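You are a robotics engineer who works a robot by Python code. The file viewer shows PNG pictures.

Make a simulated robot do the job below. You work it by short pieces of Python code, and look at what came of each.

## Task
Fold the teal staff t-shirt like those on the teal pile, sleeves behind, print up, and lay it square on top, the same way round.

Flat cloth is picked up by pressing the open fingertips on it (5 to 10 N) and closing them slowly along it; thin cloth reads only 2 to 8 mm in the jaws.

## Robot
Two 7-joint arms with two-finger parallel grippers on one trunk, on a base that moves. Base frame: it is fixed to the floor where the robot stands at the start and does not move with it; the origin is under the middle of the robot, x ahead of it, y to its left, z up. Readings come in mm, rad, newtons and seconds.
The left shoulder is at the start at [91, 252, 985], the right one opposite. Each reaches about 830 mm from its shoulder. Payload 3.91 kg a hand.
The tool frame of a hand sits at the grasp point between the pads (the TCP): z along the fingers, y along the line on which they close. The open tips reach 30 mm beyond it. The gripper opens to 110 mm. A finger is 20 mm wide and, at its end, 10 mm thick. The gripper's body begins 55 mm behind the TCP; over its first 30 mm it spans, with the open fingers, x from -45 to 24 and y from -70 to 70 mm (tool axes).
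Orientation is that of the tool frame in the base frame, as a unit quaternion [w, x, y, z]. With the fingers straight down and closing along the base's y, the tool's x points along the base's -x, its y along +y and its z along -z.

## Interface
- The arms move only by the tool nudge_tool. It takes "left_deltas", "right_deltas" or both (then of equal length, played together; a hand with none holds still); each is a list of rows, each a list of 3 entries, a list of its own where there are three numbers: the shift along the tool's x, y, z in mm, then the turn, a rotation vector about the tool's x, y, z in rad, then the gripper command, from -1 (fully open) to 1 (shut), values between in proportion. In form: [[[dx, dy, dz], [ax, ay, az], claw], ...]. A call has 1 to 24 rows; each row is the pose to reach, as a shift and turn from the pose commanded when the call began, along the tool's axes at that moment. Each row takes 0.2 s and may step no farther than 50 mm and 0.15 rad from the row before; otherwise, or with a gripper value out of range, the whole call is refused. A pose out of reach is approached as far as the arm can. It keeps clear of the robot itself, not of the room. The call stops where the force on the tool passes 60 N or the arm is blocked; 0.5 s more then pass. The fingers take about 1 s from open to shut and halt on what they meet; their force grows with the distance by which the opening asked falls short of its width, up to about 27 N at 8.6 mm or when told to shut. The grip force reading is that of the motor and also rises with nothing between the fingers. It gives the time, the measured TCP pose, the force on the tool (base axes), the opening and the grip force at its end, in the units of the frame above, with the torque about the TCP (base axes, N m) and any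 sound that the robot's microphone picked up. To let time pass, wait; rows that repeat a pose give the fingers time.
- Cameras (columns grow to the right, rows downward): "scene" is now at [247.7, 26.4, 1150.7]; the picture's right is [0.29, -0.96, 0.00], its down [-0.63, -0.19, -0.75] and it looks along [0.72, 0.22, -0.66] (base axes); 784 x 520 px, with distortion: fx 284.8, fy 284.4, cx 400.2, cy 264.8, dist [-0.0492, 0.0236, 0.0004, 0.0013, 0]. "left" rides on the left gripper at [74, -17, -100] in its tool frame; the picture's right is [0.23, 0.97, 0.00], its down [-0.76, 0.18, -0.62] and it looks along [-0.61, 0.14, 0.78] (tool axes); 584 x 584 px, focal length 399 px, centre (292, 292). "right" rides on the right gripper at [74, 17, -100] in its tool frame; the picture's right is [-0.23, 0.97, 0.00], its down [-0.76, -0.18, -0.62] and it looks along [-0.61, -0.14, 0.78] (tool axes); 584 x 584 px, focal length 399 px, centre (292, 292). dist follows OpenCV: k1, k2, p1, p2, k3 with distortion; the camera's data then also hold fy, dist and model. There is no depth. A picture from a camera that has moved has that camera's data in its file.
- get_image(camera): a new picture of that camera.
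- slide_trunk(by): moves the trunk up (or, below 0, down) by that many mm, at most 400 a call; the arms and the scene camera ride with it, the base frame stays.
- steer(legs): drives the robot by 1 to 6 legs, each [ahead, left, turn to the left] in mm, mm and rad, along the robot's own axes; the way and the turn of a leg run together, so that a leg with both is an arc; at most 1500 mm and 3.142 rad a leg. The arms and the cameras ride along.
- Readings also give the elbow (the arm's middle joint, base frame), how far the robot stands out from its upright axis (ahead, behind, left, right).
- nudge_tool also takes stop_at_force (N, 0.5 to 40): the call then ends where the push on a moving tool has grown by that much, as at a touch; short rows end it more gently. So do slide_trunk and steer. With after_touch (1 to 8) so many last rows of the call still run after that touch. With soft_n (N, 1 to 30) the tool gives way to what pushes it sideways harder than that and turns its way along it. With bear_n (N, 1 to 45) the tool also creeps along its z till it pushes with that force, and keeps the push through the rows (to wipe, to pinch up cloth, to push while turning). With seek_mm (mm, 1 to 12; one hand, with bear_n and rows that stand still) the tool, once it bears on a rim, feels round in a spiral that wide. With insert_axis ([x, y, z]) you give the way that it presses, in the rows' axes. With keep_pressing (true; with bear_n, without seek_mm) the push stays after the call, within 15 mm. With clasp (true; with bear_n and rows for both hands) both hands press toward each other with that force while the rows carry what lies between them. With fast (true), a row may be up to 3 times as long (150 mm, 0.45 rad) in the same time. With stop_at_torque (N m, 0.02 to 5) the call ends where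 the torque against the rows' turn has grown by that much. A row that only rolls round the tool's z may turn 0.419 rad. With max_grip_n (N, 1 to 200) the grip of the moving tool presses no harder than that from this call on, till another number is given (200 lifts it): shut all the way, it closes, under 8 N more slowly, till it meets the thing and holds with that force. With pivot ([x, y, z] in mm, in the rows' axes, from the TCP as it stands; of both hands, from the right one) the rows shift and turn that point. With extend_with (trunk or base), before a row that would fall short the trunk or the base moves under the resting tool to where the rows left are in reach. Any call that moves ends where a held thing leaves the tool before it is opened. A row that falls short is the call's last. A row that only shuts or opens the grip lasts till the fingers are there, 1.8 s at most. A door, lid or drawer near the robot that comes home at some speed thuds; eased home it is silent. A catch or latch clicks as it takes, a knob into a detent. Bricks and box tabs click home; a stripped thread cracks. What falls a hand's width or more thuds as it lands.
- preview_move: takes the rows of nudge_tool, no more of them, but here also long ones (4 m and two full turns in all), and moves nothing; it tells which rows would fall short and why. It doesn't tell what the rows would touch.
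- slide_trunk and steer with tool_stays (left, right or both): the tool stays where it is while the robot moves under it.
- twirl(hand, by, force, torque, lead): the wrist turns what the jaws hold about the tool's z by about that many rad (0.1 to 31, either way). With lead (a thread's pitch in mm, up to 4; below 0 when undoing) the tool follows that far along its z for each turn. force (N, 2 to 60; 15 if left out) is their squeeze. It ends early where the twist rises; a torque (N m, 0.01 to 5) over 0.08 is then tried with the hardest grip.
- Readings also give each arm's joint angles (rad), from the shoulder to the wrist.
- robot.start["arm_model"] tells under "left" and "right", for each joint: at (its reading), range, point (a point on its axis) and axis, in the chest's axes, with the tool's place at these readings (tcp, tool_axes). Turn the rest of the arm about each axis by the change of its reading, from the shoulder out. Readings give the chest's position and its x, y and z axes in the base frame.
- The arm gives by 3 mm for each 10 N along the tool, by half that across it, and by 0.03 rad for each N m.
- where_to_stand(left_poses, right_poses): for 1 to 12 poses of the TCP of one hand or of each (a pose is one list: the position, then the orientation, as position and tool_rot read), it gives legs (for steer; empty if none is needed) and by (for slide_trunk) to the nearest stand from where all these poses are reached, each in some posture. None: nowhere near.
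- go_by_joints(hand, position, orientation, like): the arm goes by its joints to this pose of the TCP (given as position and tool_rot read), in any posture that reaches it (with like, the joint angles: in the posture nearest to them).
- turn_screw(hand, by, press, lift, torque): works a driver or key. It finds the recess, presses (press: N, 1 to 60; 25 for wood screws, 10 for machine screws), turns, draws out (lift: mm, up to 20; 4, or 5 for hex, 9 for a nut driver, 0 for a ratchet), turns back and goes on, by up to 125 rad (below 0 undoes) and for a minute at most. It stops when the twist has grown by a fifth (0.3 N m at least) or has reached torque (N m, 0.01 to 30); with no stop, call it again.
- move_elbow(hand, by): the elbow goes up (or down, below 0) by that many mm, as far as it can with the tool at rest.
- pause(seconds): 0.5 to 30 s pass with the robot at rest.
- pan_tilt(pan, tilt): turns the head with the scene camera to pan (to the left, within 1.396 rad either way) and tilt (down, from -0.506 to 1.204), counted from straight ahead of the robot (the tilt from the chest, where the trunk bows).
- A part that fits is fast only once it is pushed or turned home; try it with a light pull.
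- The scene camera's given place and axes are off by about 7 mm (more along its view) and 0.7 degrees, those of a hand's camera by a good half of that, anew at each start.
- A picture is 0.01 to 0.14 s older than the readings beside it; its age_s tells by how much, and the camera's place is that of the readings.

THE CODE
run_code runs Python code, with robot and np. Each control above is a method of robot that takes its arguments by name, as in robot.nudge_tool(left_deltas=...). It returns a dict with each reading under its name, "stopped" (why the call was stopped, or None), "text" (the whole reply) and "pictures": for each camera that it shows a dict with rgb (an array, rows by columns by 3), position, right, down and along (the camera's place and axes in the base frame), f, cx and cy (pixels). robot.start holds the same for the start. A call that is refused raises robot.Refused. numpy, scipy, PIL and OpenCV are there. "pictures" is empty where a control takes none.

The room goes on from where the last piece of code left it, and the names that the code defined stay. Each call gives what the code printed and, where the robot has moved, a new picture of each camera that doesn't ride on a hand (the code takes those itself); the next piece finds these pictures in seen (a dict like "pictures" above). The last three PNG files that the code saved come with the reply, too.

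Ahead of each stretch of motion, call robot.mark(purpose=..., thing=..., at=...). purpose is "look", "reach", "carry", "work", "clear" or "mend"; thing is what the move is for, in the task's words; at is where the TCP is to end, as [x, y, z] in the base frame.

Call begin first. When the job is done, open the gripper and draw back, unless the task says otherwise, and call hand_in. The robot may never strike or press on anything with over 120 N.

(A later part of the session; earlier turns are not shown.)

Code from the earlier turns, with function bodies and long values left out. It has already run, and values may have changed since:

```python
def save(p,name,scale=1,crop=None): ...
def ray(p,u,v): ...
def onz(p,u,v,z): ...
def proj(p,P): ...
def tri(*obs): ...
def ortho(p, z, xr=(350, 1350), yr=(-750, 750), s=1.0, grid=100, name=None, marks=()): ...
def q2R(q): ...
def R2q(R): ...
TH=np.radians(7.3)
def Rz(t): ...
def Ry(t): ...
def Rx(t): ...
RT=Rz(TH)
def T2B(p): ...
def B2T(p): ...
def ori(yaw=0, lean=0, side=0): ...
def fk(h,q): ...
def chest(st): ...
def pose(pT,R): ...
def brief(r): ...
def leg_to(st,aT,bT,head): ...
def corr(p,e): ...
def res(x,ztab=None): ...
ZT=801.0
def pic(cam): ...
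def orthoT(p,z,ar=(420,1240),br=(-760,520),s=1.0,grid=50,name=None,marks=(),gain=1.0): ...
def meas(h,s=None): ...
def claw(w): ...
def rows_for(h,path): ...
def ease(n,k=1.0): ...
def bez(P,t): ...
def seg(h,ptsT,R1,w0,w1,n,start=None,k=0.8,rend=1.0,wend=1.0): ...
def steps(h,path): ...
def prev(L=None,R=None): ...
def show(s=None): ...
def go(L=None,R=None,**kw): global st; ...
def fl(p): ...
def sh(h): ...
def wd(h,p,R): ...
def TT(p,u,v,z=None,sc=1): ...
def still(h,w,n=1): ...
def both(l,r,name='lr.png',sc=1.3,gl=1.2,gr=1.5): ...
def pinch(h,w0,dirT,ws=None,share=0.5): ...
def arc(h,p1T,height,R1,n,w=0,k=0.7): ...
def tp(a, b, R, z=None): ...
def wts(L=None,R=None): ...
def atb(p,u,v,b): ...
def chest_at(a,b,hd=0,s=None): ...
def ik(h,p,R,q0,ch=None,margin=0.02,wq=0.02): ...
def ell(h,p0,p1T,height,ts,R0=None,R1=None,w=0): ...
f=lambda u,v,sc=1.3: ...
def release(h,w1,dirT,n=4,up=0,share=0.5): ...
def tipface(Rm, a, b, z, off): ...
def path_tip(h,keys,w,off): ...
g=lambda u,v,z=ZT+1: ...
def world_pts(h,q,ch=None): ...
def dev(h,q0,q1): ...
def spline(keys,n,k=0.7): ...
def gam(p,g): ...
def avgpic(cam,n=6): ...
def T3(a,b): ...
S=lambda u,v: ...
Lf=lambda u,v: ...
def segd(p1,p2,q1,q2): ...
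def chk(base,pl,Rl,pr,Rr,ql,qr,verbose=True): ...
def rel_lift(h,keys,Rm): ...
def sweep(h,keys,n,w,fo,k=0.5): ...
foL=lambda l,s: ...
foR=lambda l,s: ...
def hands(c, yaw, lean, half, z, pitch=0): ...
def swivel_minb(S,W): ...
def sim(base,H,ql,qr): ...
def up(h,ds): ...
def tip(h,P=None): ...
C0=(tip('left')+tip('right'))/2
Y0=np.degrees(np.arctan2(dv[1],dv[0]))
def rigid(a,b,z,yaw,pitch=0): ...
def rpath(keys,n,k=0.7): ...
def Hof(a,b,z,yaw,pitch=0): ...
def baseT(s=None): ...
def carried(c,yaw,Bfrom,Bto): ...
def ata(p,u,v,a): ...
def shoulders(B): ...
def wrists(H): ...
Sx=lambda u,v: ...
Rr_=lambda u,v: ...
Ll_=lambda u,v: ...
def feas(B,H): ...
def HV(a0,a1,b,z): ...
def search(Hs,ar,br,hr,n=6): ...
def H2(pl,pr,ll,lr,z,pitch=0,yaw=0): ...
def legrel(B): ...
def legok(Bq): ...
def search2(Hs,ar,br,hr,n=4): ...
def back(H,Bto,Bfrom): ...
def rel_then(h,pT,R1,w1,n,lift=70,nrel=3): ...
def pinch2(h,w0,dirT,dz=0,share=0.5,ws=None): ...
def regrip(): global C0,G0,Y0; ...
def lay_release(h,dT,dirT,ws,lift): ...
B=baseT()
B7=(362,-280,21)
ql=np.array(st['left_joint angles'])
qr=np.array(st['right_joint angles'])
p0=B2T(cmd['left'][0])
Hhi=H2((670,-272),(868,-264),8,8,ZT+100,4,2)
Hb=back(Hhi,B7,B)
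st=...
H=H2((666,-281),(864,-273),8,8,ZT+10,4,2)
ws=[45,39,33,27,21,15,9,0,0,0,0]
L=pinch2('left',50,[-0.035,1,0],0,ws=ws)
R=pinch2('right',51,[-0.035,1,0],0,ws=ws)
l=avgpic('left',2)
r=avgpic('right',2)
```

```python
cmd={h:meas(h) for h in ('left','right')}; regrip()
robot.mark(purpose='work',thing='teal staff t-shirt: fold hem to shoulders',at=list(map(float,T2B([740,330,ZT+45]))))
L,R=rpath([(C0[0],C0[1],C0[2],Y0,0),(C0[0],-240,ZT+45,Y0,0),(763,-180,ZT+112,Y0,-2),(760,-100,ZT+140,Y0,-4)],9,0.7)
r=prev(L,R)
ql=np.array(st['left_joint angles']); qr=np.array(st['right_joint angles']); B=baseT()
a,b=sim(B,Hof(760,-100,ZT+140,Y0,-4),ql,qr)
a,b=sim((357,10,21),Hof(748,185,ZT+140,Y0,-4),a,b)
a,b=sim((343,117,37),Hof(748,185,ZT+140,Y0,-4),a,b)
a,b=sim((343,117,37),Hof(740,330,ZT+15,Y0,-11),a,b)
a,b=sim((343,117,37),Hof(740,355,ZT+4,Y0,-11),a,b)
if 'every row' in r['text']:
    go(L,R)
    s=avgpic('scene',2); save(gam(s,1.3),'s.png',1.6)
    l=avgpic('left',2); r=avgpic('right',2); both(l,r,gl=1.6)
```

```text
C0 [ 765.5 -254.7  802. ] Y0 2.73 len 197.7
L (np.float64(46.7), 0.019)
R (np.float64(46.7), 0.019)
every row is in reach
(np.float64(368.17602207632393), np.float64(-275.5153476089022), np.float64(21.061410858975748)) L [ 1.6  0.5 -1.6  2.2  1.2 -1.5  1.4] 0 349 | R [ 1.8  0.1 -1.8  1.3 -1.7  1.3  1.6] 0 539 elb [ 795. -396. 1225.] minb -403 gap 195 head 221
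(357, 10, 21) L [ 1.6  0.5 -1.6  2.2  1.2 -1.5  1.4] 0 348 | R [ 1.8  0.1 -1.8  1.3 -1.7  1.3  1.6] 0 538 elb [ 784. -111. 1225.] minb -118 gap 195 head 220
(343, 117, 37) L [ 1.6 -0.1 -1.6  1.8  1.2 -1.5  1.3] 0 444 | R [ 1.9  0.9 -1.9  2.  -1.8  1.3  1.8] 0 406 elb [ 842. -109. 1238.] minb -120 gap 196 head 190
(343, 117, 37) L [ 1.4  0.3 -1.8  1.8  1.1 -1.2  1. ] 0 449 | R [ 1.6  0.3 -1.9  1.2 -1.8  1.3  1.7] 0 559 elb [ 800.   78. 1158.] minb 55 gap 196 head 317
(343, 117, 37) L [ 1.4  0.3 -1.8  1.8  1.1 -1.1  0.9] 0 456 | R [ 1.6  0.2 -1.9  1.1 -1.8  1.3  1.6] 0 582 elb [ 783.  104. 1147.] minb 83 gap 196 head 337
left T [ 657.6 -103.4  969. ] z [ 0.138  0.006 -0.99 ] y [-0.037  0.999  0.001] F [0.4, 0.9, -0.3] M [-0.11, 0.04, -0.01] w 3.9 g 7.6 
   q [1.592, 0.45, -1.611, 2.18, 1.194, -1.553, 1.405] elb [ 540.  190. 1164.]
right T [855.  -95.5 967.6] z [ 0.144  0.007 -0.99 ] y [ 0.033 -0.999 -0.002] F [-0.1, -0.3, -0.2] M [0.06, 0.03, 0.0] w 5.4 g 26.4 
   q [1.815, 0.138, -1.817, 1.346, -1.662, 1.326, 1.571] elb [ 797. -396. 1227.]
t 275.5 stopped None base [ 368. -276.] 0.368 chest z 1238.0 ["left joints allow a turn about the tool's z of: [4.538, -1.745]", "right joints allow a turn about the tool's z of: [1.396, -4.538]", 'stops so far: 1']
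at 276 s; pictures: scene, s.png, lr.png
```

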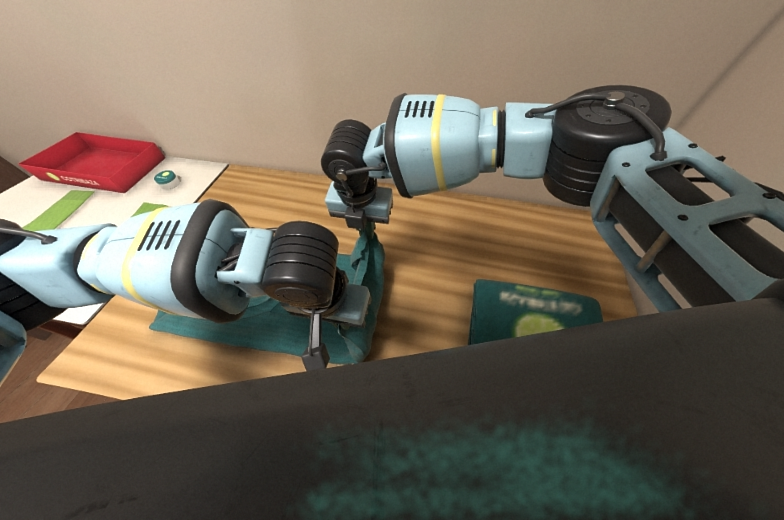

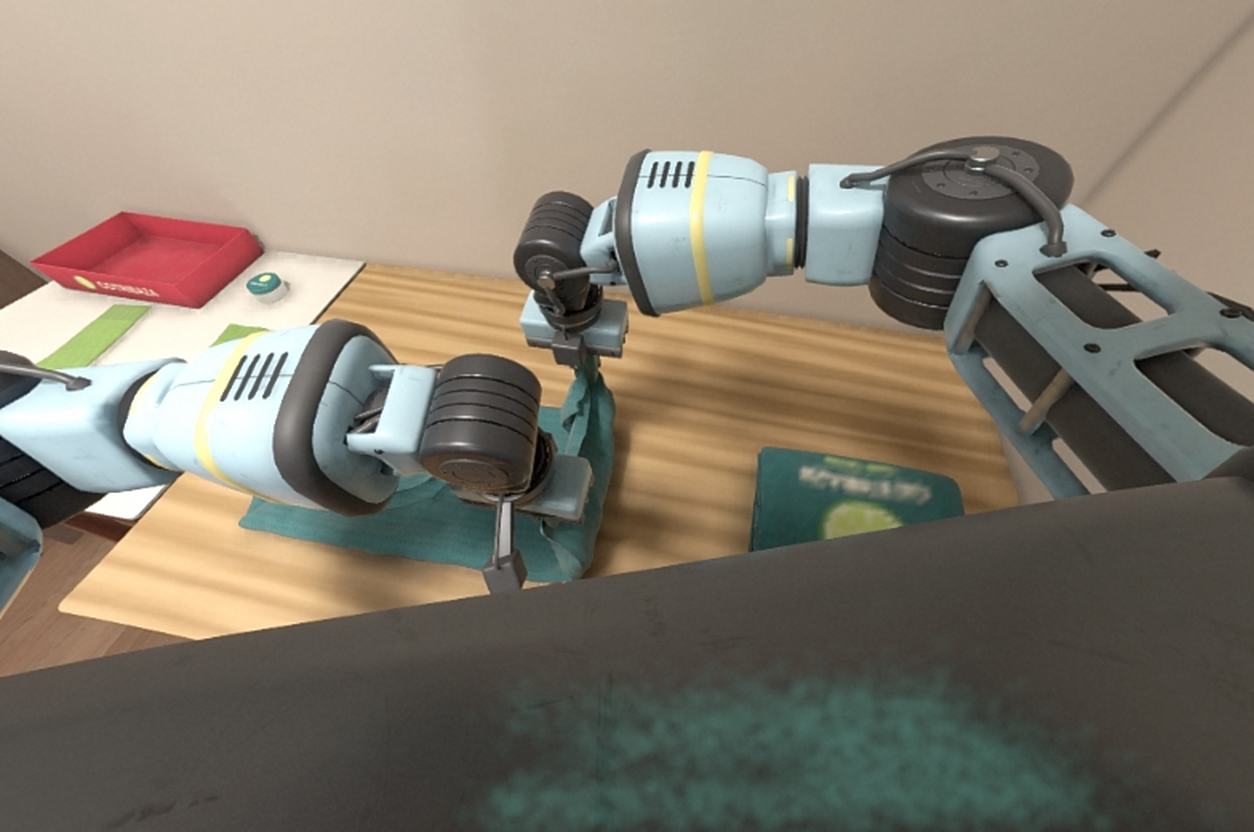

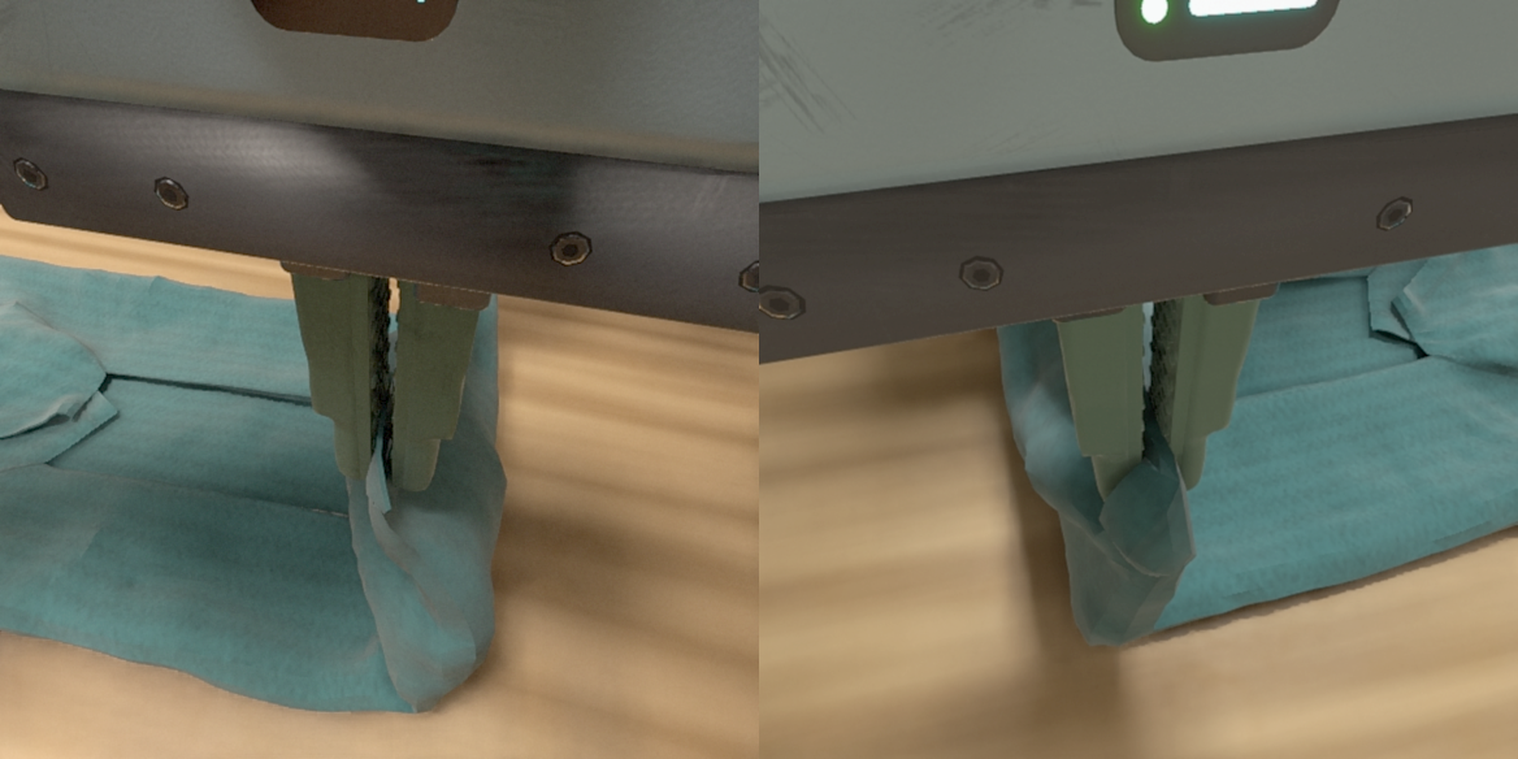

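```python
Bn=baseT()
st=robot.steer(legs=[leg_to(st,Bn[0]-12,Bn[1]+290,TH+np.radians(Bn[2]))])
cmd={h:meas(h) for h in ('left','right')}; show()
if not st['stopped']:
    st=robot.steer(legs=[leg_to(st,345,116,TH+np.radians(37))],tool_stays='both')
    cmd={h:meas(h) for h in ('left','right')}; show()
s=avgpic('scene',3)
l=avgpic('left',3); r=avgpic('right',3); both(l,r,gl=1.6)
orthoT(l,ZT+5,ar=(560,920),br=(160,460),s=2.6,grid=20,gain=1.7,name='ol.png')
orthoT(r,ZT+5,ar=(560,920),br=(160,460),s=2.6,grid=20,gain=1.7,name='or.png')
print(tip('left').round(),tip('right').round())
```

```text
left T [646.  186.2 968.8] z [ 0.138  0.005 -0.99 ] y [-0.033  0.999  0.001] F [0.3, 0.7, -0.2] M [-0.08, 0.04, -0.01] w 3.9 g 8.2 
   q [1.59, 0.45, -1.611, 2.182, 1.192, -1.553, 1.407] elb [ 530.  481. 1163.]
right T [843.6 194.1 966.9] z [ 0.144  0.005 -0.99 ] y [ 0.029 -1.    -0.001] F [-0.1, 0.0, -0.2] M [0.03, 0.02, 0.0] w 5.4 g 26.6 
   q [1.813, 0.136, -1.817, 1.344, -1.662, 1.326, 1.571] elb [ 785. -106. 1226.]
t 278.5 stopped None base [352.  17.] 0.362 chest z 1238.1 ['stops so far: 1']
left T [646.2 185.1 968.8] z [ 0.138  0.008 -0.99 ] y [-0.035  0.999  0.003] F [0.4, 0.4, -0.2] M [-0.06, 0.04, 0.0] w 3.9 g 8.5 
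   q [1.578, -0.108, -1.628, 1.831, 1.199, -1.569, 1.328] elb [ 508.  471. 1155.]
right T [843.9 191.9 966.6] z [ 0.144  0.003 -0.99 ] y [ 0.029 -1.     0.001] F [0.0, 0.0, -0.3] M [0.03, 0.04, -0.01] w 5.4 g 26.8 
   q [1.888, 0.831, -1.908, 1.97, -1.782, 1.323, 1.796] elb [ 851. -103. 1241.]
t 281.9 stopped None base [340. 113.] 0.647 chest z 1237.6 ['stops so far: 1']
[650. 185. 939.] [848. 192. 937.]
at 282 s; pictures: scene, lr.png, ol.png, or.png
```

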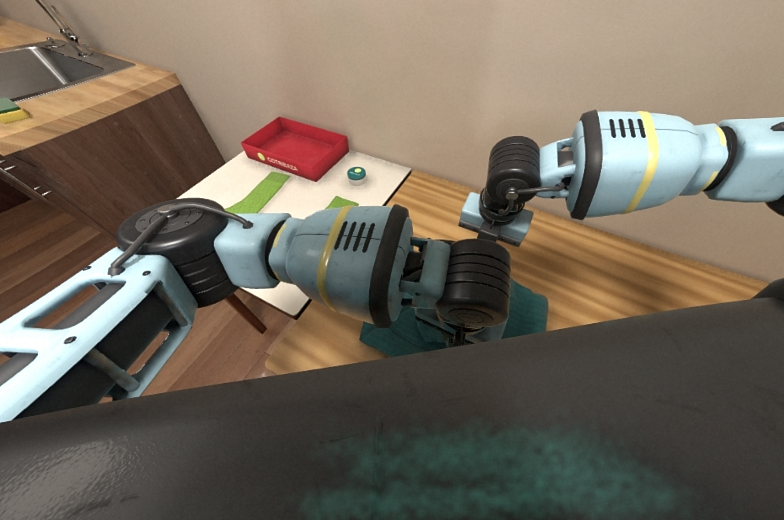

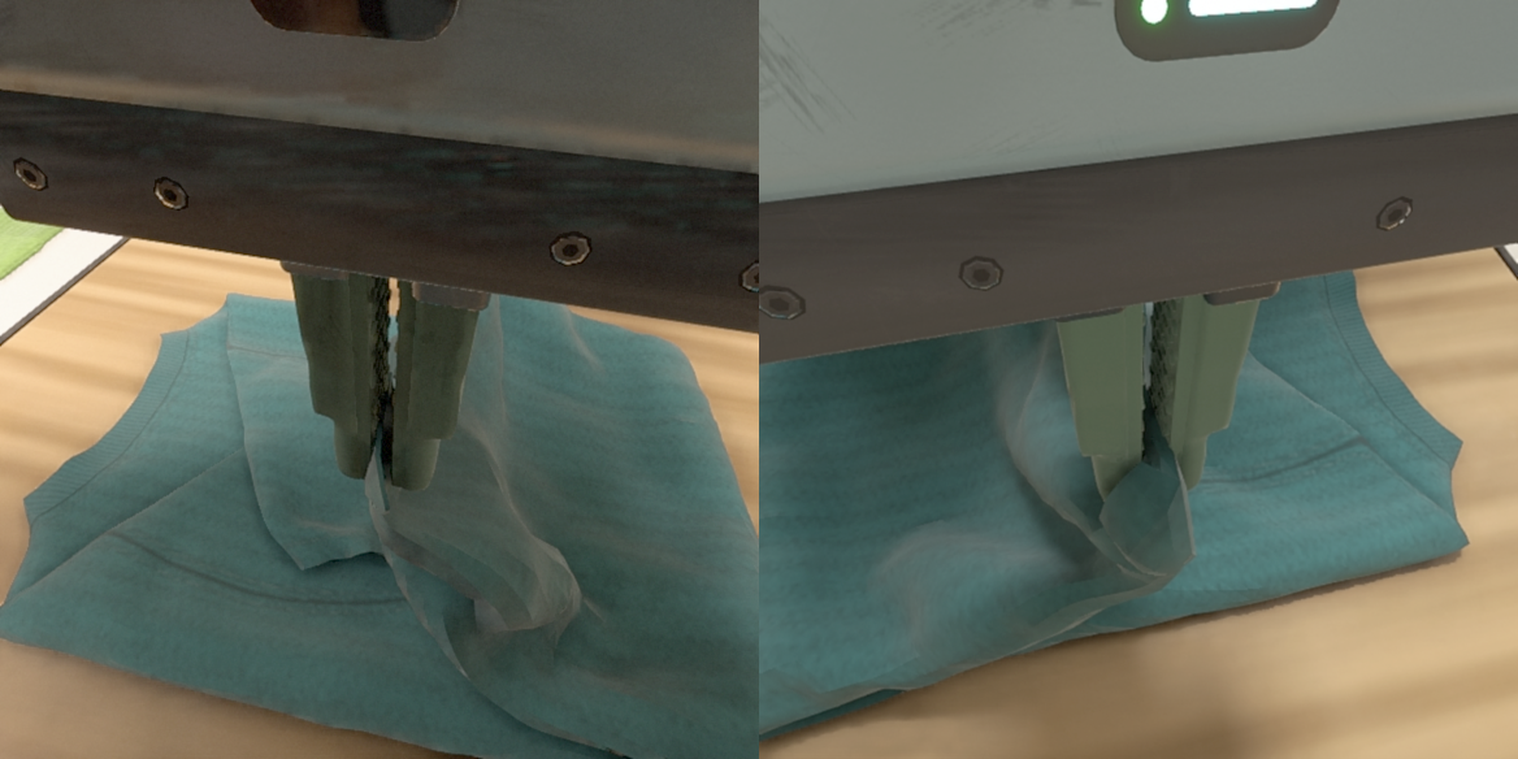

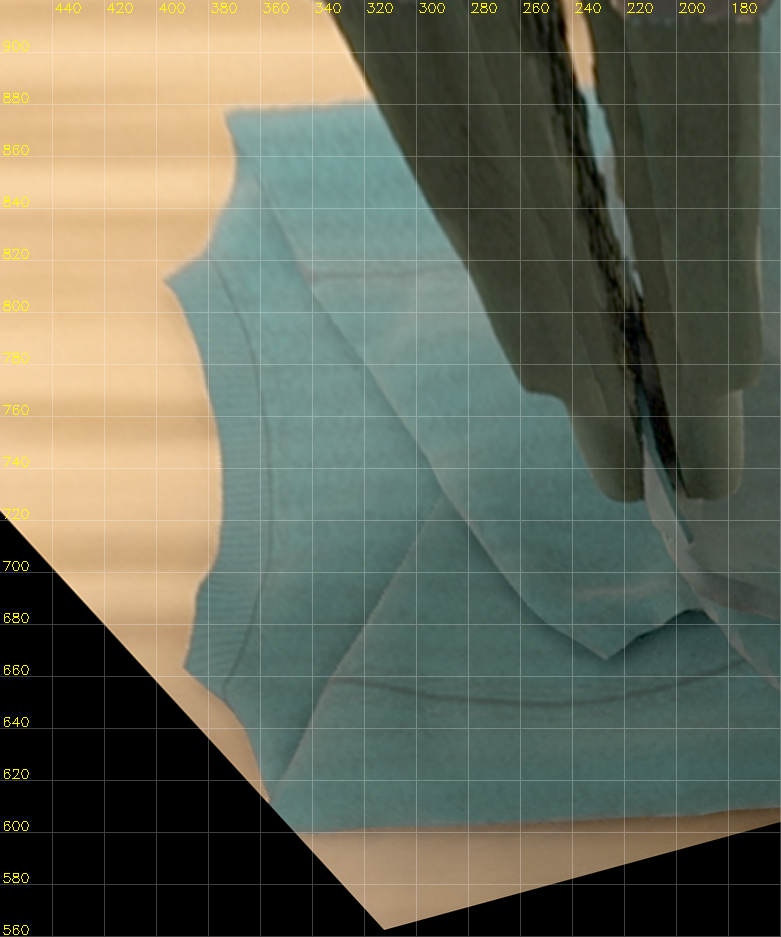

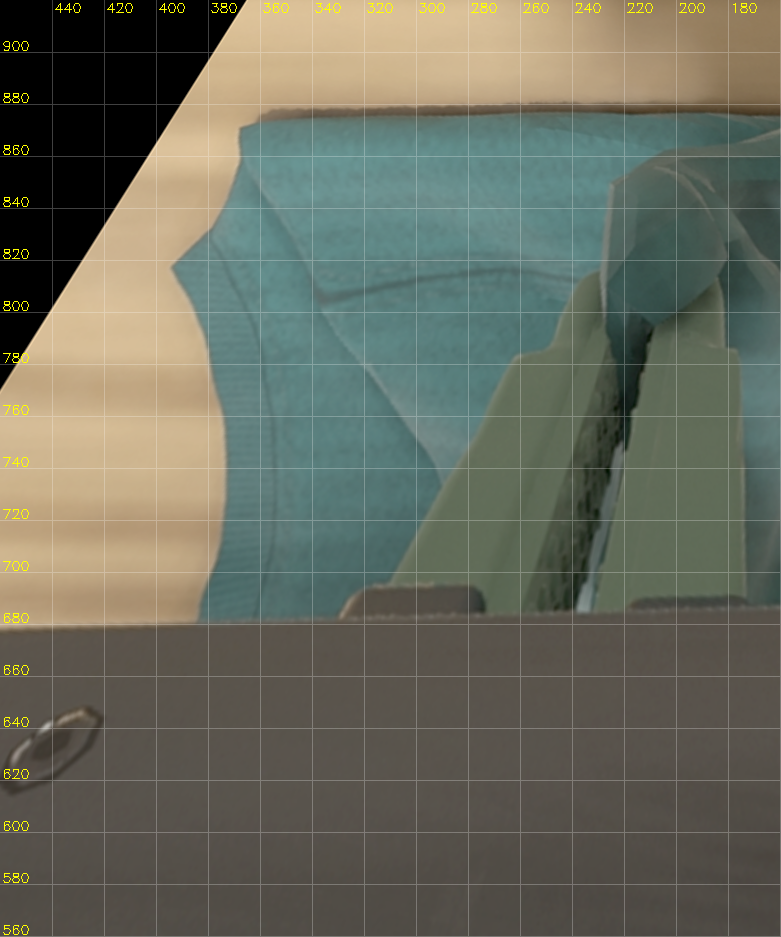

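```python
c=(tip('left')+tip('right'))/2
L,R=rpath([(c[0],c[1],c[2],2.1,-4),(744,255,ZT+100,2,-6),(740,305,ZT+52,1.8,-9),(739,325,ZT+17,1.8,-11)],8,0.7)
r=prev(L,R)
if 'every row' in r['text']:
    go(L,R)
    s=avgpic('scene',3); save(gam(s,1.4),'s.png',3,crop=(300,200,620,400))
    l=avgpic('left',3); r=avgpic('right',3); both(l,r,gl=1.6)
    print(tip('left').round(),tip('right').round())
```

```text
L (np.float64(39.3), 0.027)
R (np.float64(39.0), 0.027)
every row is in reach
left T [635.9 325.2 847.5] z [ 0.153 -0.118 -0.981] y [-0.014  0.993 -0.121] F [-0.3, 0.6, 0.7] M [-0.1, -0.04, 0.0] w 4.2 g 8.2 
   q [1.408, 0.319, -1.738, 1.824, 1.059, -1.21, 0.969] elb [ 405.  572. 1100.]
right T [832.9 331.4 847.7] z [ 0.15  -0.115 -0.982] y [ 0.018 -0.993  0.119] F [0.3, -0.3, 0.7] M [0.0, 0.06, -0.01] w 5.4 g 26.7 
   q [1.627, 0.276, -1.911, 1.288, -1.784, 1.286, 1.726] elb [ 813.   72. 1162.]
t 284.0 stopped None base [340. 113.] 0.647 chest z 1237.7 ["left joints allow a turn about the tool's z of: [4.189, -2.793]", "right joints allow a turn about the tool's z of: [1.222, -4.712]", 'stops so far: 1']
[640. 322. 818.] [838. 328. 818.]
at 285 s; pictures: scene, s.png, lr.png
```

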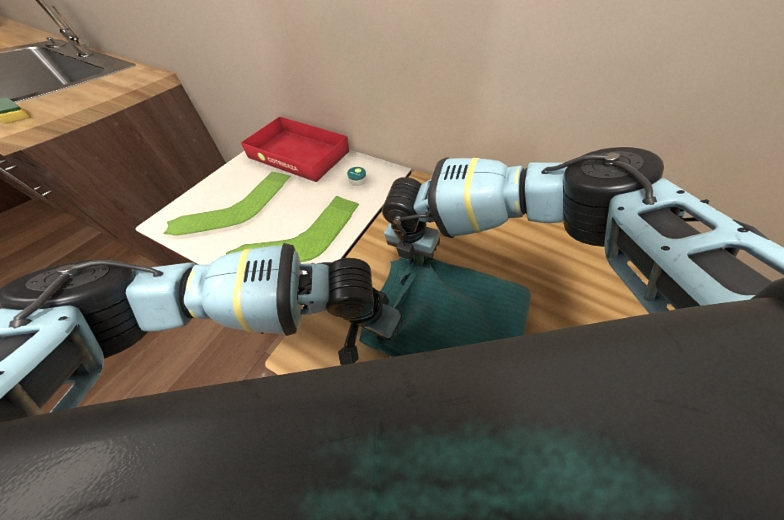

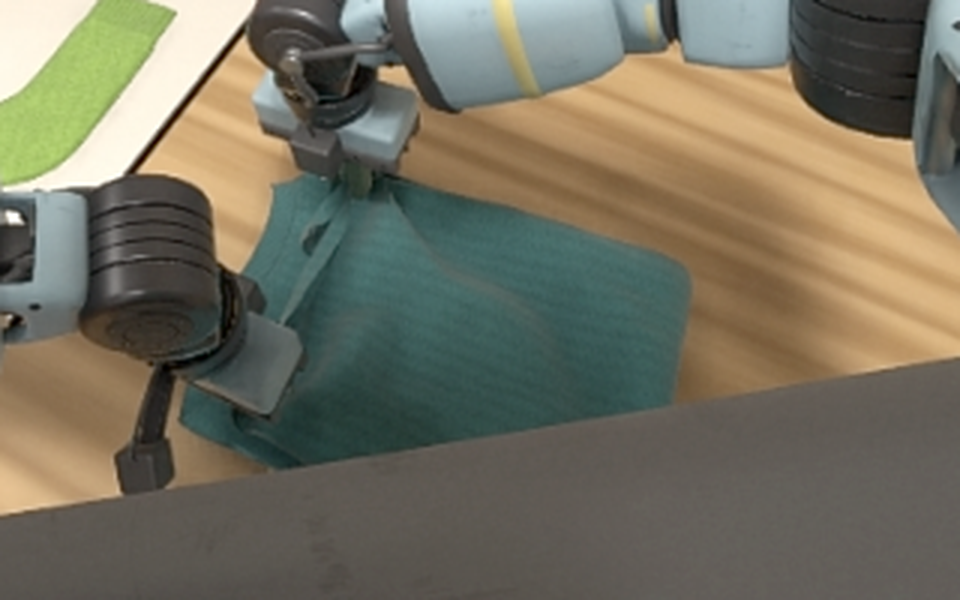

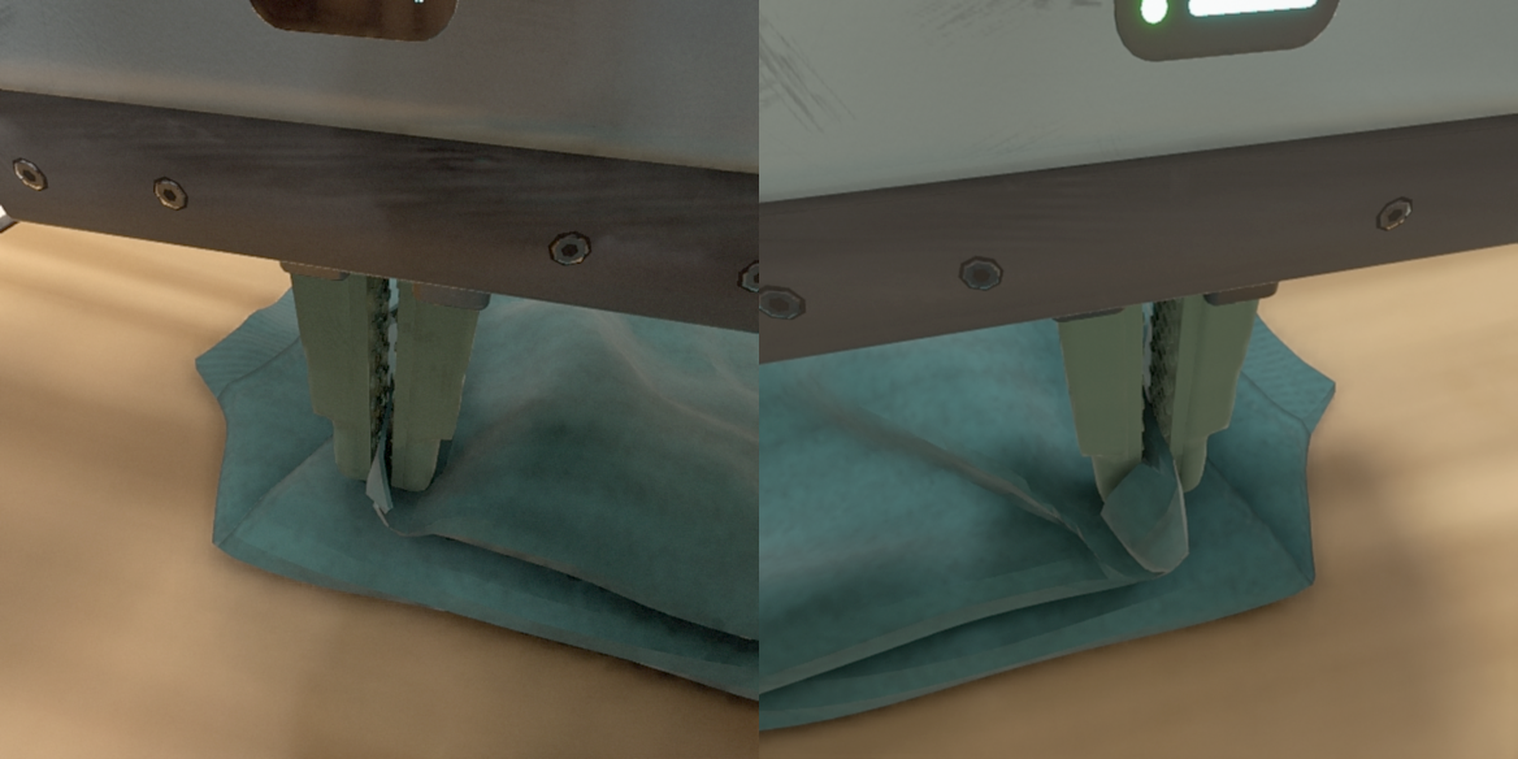

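```python
robot.mark(purpose='reach',thing='teal staff t-shirt: shoulders and hem together',at=list(map(float,T2B([738,350,ZT+35]))))
def open_out(h,w0,ws,da,dz):
    p0,R_=cmd[h]; y=R_[:,1]*np.sign((RT.T@R_)[1,1]); n=len(ws)
    return [(p0+y*0.5*(w-w0)+T2B([da*(i+1)/n,0,dz*min(1,(i+1)/2)]),R_,w) for i,w in enumerate(ws)]
ws=[0,10,19,28,37,46,53,57,57]
L=[(p,R_,w) for (p,R_,_),w in zip(open_out('left',4,[max(w,4) for w in ws],-6,-4),ws)]
R=[(p,R_,w) for (p,R_,_),w in zip(open_out('right',5,[max(w,5) for w in ws],5,-4),ws)]
go(L,R)
l=avgpic('left',3); r=avgpic('right',3); both(l,r,gl=1.6)
s=avgpic('scene',3); save(gam(s,1.4),'s.png',3,crop=(300,200,620,400))
print(tip('left').round(),tip('right').round())
```

```text
left T [629.9 351.7 840.3] z [ 0.151 -0.12  -0.981] y [-0.014  0.992 -0.123] F [0.2, 0.0, 0.4] M [-0.02, -0.01, 0.01] w 57.3 g 0.1 
   q [1.403, 0.386, -1.738, 1.824, 1.072, -1.182, 0.906] elb [ 388.  585. 1101.]
right T [837.4 357.6 840.2] z [ 0.146 -0.117 -0.982] y [ 0.017 -0.993  0.121] F [0.2, -0.2, 0.1] M [0.02, 0.05, -0.01] w 56.7 g 0.1 
   q [1.597, 0.185, -1.894, 1.122, -1.761, 1.285, 1.653] elb [ 796.   97. 1152.]
t 287.6 stopped None base [340. 113.] 0.647 chest z 1237.6 ["left joints allow a turn about the tool's z of: [4.189, -2.967]", "right joints allow a turn about the tool's z of: [1.396, -4.538]", 'stops so far: 1']
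[634. 348. 811.] [842. 354. 811.]
at 289 s; pictures: scene, lr.png, s.png
```

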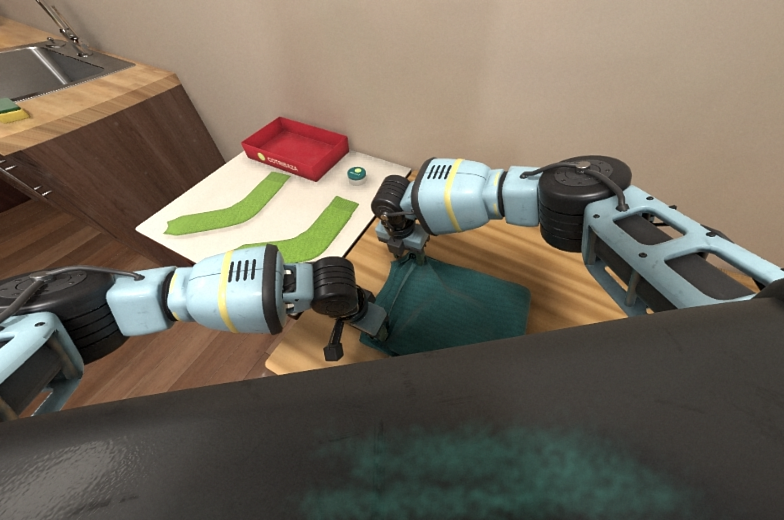

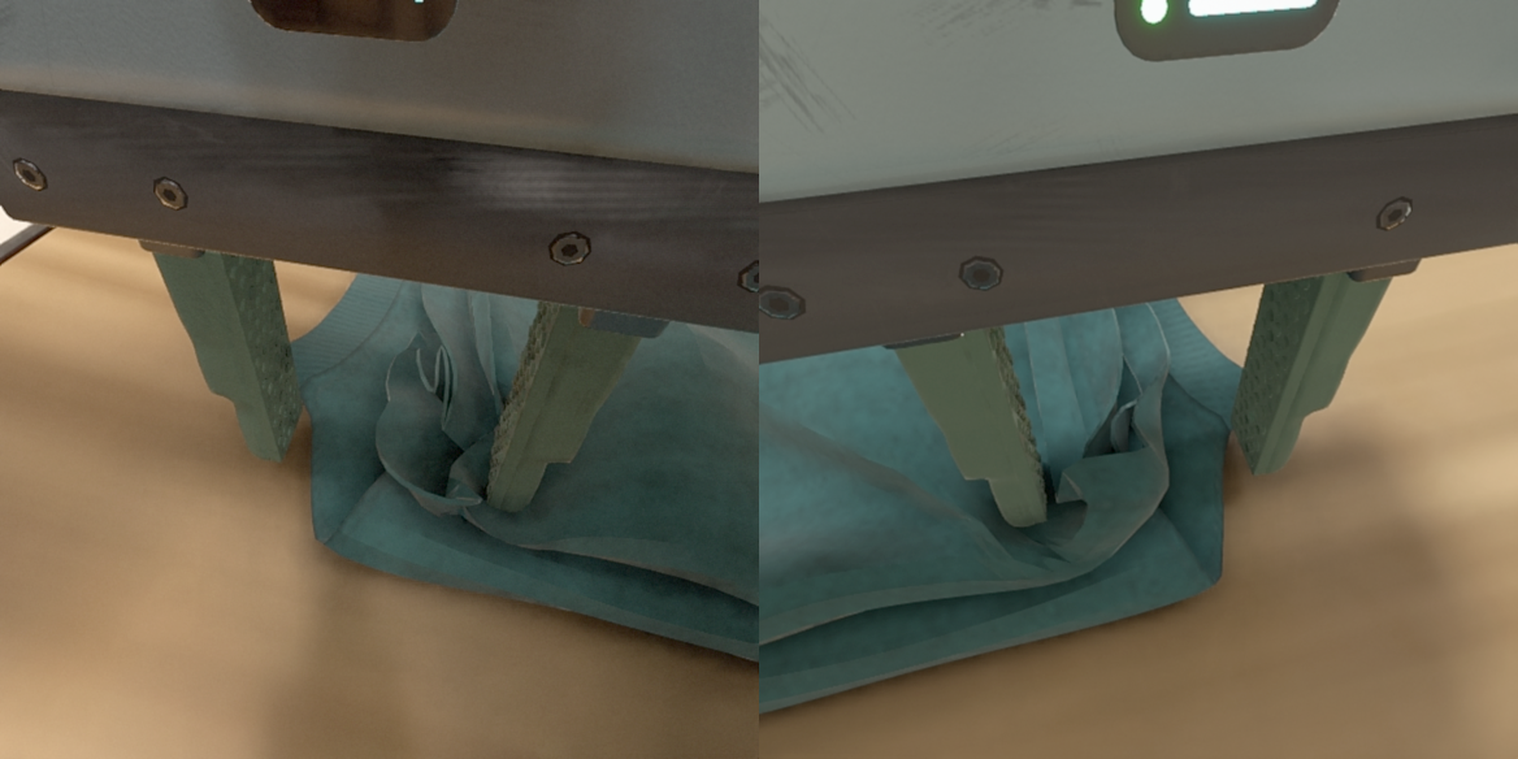

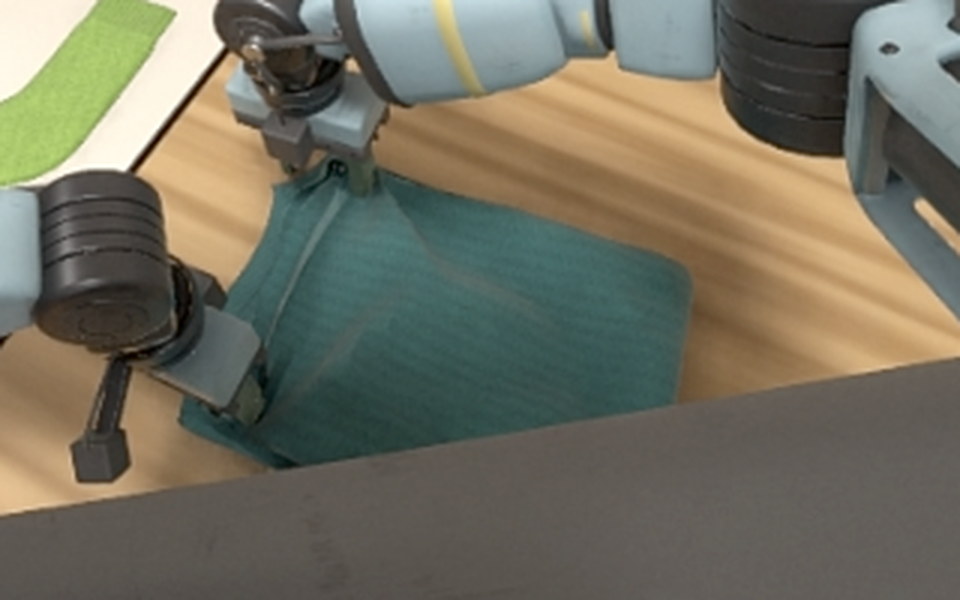

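```python
L=seg('left',[B2T(cmd['left'][0])+[0,0,-3]],cmd['left'][1],57,57,2)
R=seg('right',[B2T(cmd['right'][0])+[0,0,-3]],cmd['right'][1],57,57,2)
L+=[L[-1]]*5; R+=[R[-1]]*5
go(L,R,bear_n=7)
l=avgpic('left',3); r=avgpic('right',3); both(l,r,gl=1.6)
print(tip('left').round(1),tip('right').round(1))
```

```text
left T [630.1 350.8 834.4] z [ 0.151 -0.115 -0.982] y [-0.014  0.993 -0.119] F [-0.3, 1.6, 6.6] M [0.06, 0.05, 0.01] w 57.3 g 0.6 
   q [1.393, 0.377, -1.742, 1.808, 1.059, -1.176, 0.904] elb [ 389.  582. 1097.]
right T [838.1 356.8 832.5] z [ 0.146 -0.117 -0.982] y [ 0.017 -0.993  0.121] F [-0.1, 0.8, 5.3] M [-0.05, 0.01, -0.02] w 56.7 g 0.1 
   q [1.583, 0.178, -1.895, 1.1, -1.765, 1.272, 1.644] elb [ 794.   99. 1147.]
t 292.1 stopped None base [340. 113.] 0.647 chest z 1237.8 ["left joints allow a turn about the tool's z of: [4.189, -2.967]", "right joints allow a turn about the tool's z of: [1.396, -4.538]", 'stops so far: 1']
[634.6 347.3 804.9] [842.5 353.3 803. ]
at 292 s; pictures: scene, lr.png
```

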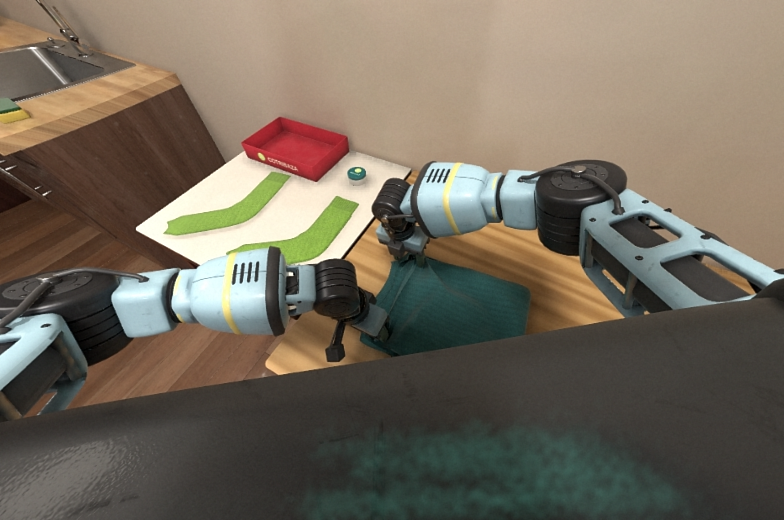

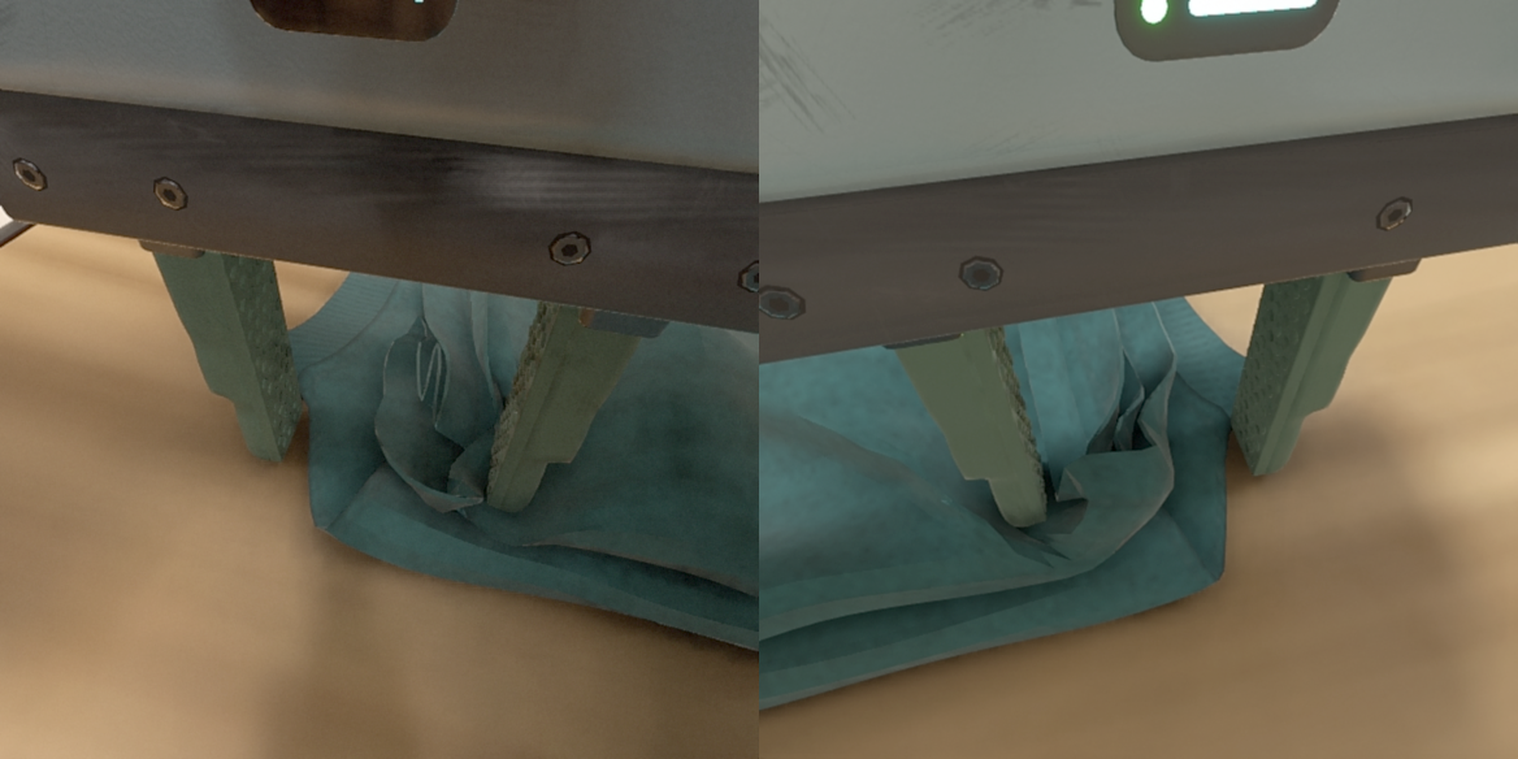

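```python
ws=[52,47,42,36,30,24,18,12,0,0,0,0]
dz=[-0.3,-0.5,-0.5,-0.3,0,0.5,1,1.5,2,2.5,2.5,2.5]
def plough(h,w0,dirT,wend=9):
    p0,R_=cmd[h]; d=T2B(dirT)
    return [(p0+d*0.5*(w0-max(w,wend))+np.array([0,0,z]),R_,w) for w,z in zip(ws,dz)]
go(plough('left',57,[0.015,-1,0]),plough('right',57,[0.015,-1,0]))
l=avgpic('left',3); r=avgpic('right',3); both(l,r,gl=1.6)
s=avgpic('scene',3); save(gam(s,1.4),'s.png',3,crop=(300,200,620,400))
```

```text
left T [631.3 327.6 836.2] z [ 0.154 -0.119 -0.981] y [-0.018  0.992 -0.123] F [1.0, 2.3, 4.6] M [-0.04, -0.1, 0.02] w 8.4 g 16.6 
   q [1.379, 0.332, -1.737, 1.813, 1.038, -1.199, 0.956] elb [ 399.  572. 1092.]
right T [838.9 334.5 836.6] z [ 0.15  -0.117 -0.982] y [ 0.02  -0.992  0.121] F [-1.8, 1.2, 8.8] M [0.03, 0.12, -0.02] w 8.4 g 25.8 
   q [1.6, 0.257, -1.906, 1.225, -1.787, 1.272, 1.689] elb [ 808.   77. 1154.]
t 294.7 stopped None base [340. 113.] 0.647 chest z 1237.8 ["left joints allow a turn about the tool's z of: [4.363, -2.967]", "right joints allow a turn about the tool's z of: [1.396, -4.712]", 'stops so far: 1']
at 295 s; pictures: scene, lr.png, s.png
```

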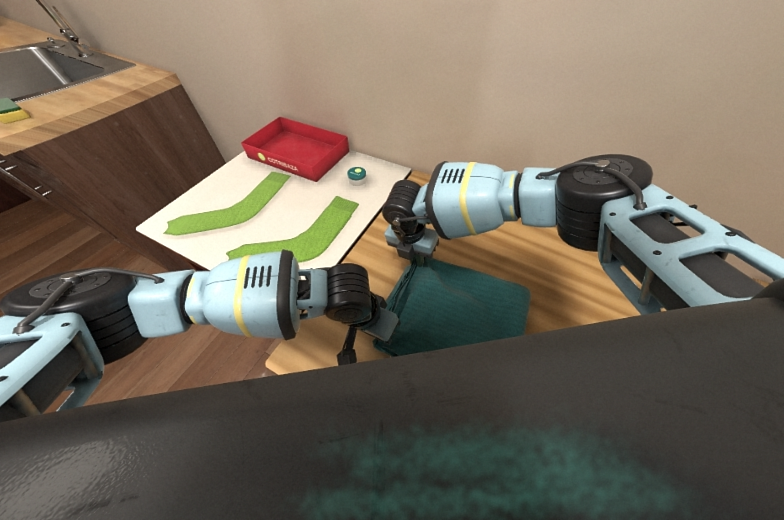

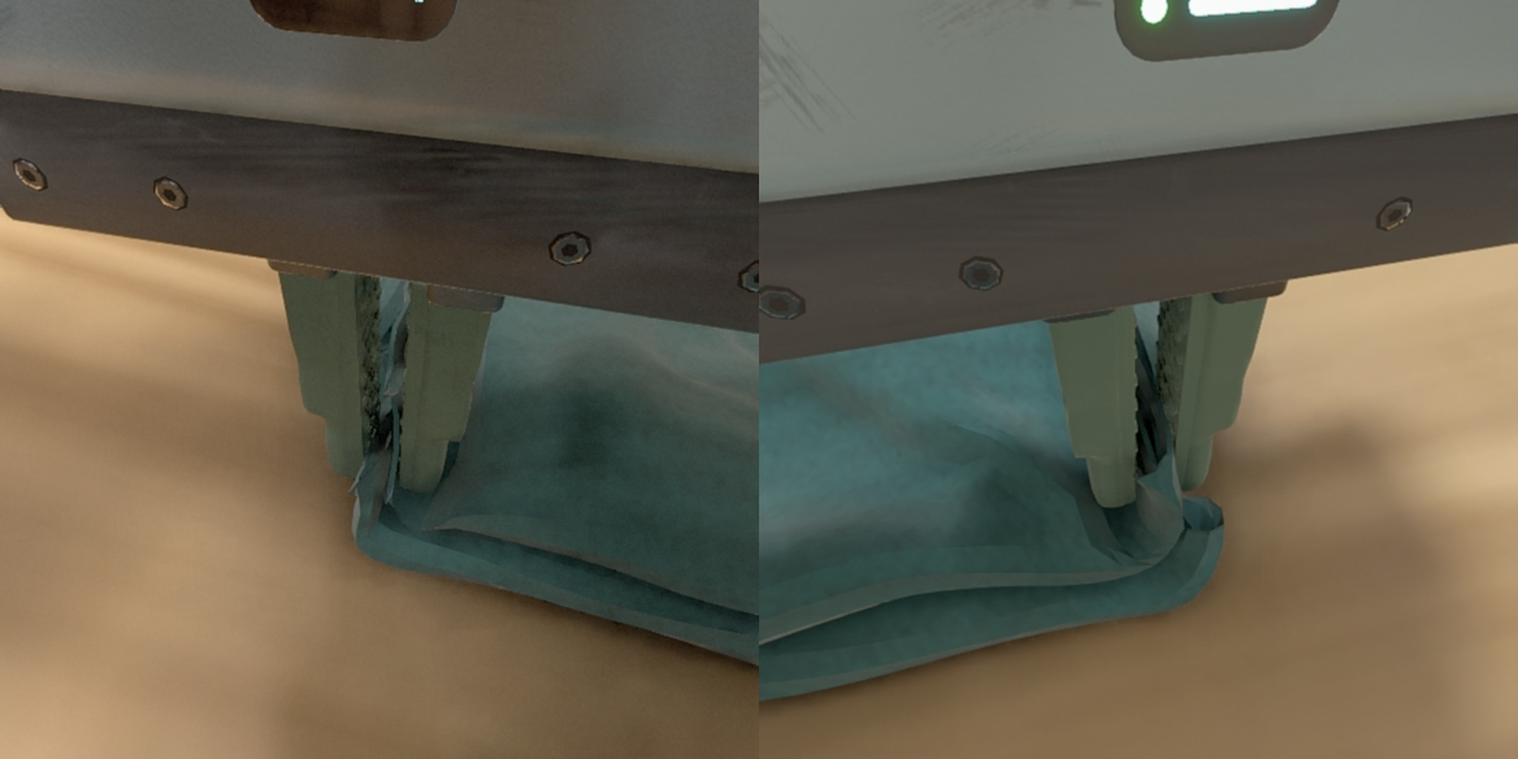

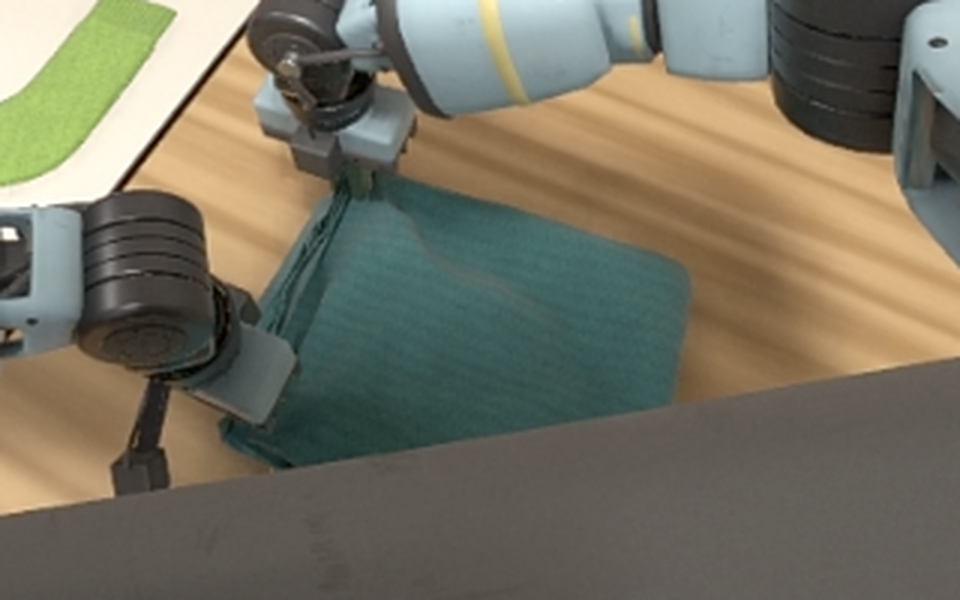

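```python
cmd={h:meas(h) for h in ('left','right')}; regrip()
robot.mark(purpose='carry',thing='teal staff t-shirt',at=list(map(float,T2B([580,-481,900]))))
L,R=rpath([(C0[0],C0[1],C0[2],Y0,0),(C0[0],C0[1]-3,ZT+35,Y0,1),(C0[0],C0[1]-14,ZT+75,Y0,3)],5,0.8)
go(L,R)
l=avgpic('left',3); r=avgpic('right',3); both(l,r,gl=1.6)
s=avgpic('scene',3); save(gam(s,1.4),'s.png',3,crop=(300,200,620,400))
```

```text
C0 [739.7 327.5 807. ] Y0 1.92 len 207.6
left T [631.3 311.9 903.9] z [ 0.15  -0.068 -0.986] y [-0.01   0.997 -0.071] F [0.7, 0.1, -0.1] M [-0.03, -0.04, -0.01] w 7.8 g 14.2 
   q [1.492, 0.291, -1.684, 1.936, 1.112, -1.358, 1.059] elb [ 421.  572. 1125.]
right T [839.7 317.7 901.5] z [ 0.144 -0.067 -0.987] y [ 0.024 -0.997  0.071] F [-0.6, -0.3, -0.1] M [0.03, 0.05, 0.01] w 7.8 g 24.5 
   q [1.714, 0.394, -1.861, 1.464, -1.768, 1.328, 1.752] elb [ 832.   40. 1192.]
t 296.8 stopped None base [340. 113.] 0.647 chest z 1237.5 ["left joints allow a turn about the tool's z of: [4.189, -2.618]", "right joints allow a turn about the tool's z of: [1.222, -4.712]", 'stops so far: 1']
at 298 s; pictures: scene, lr.png, s.png
```

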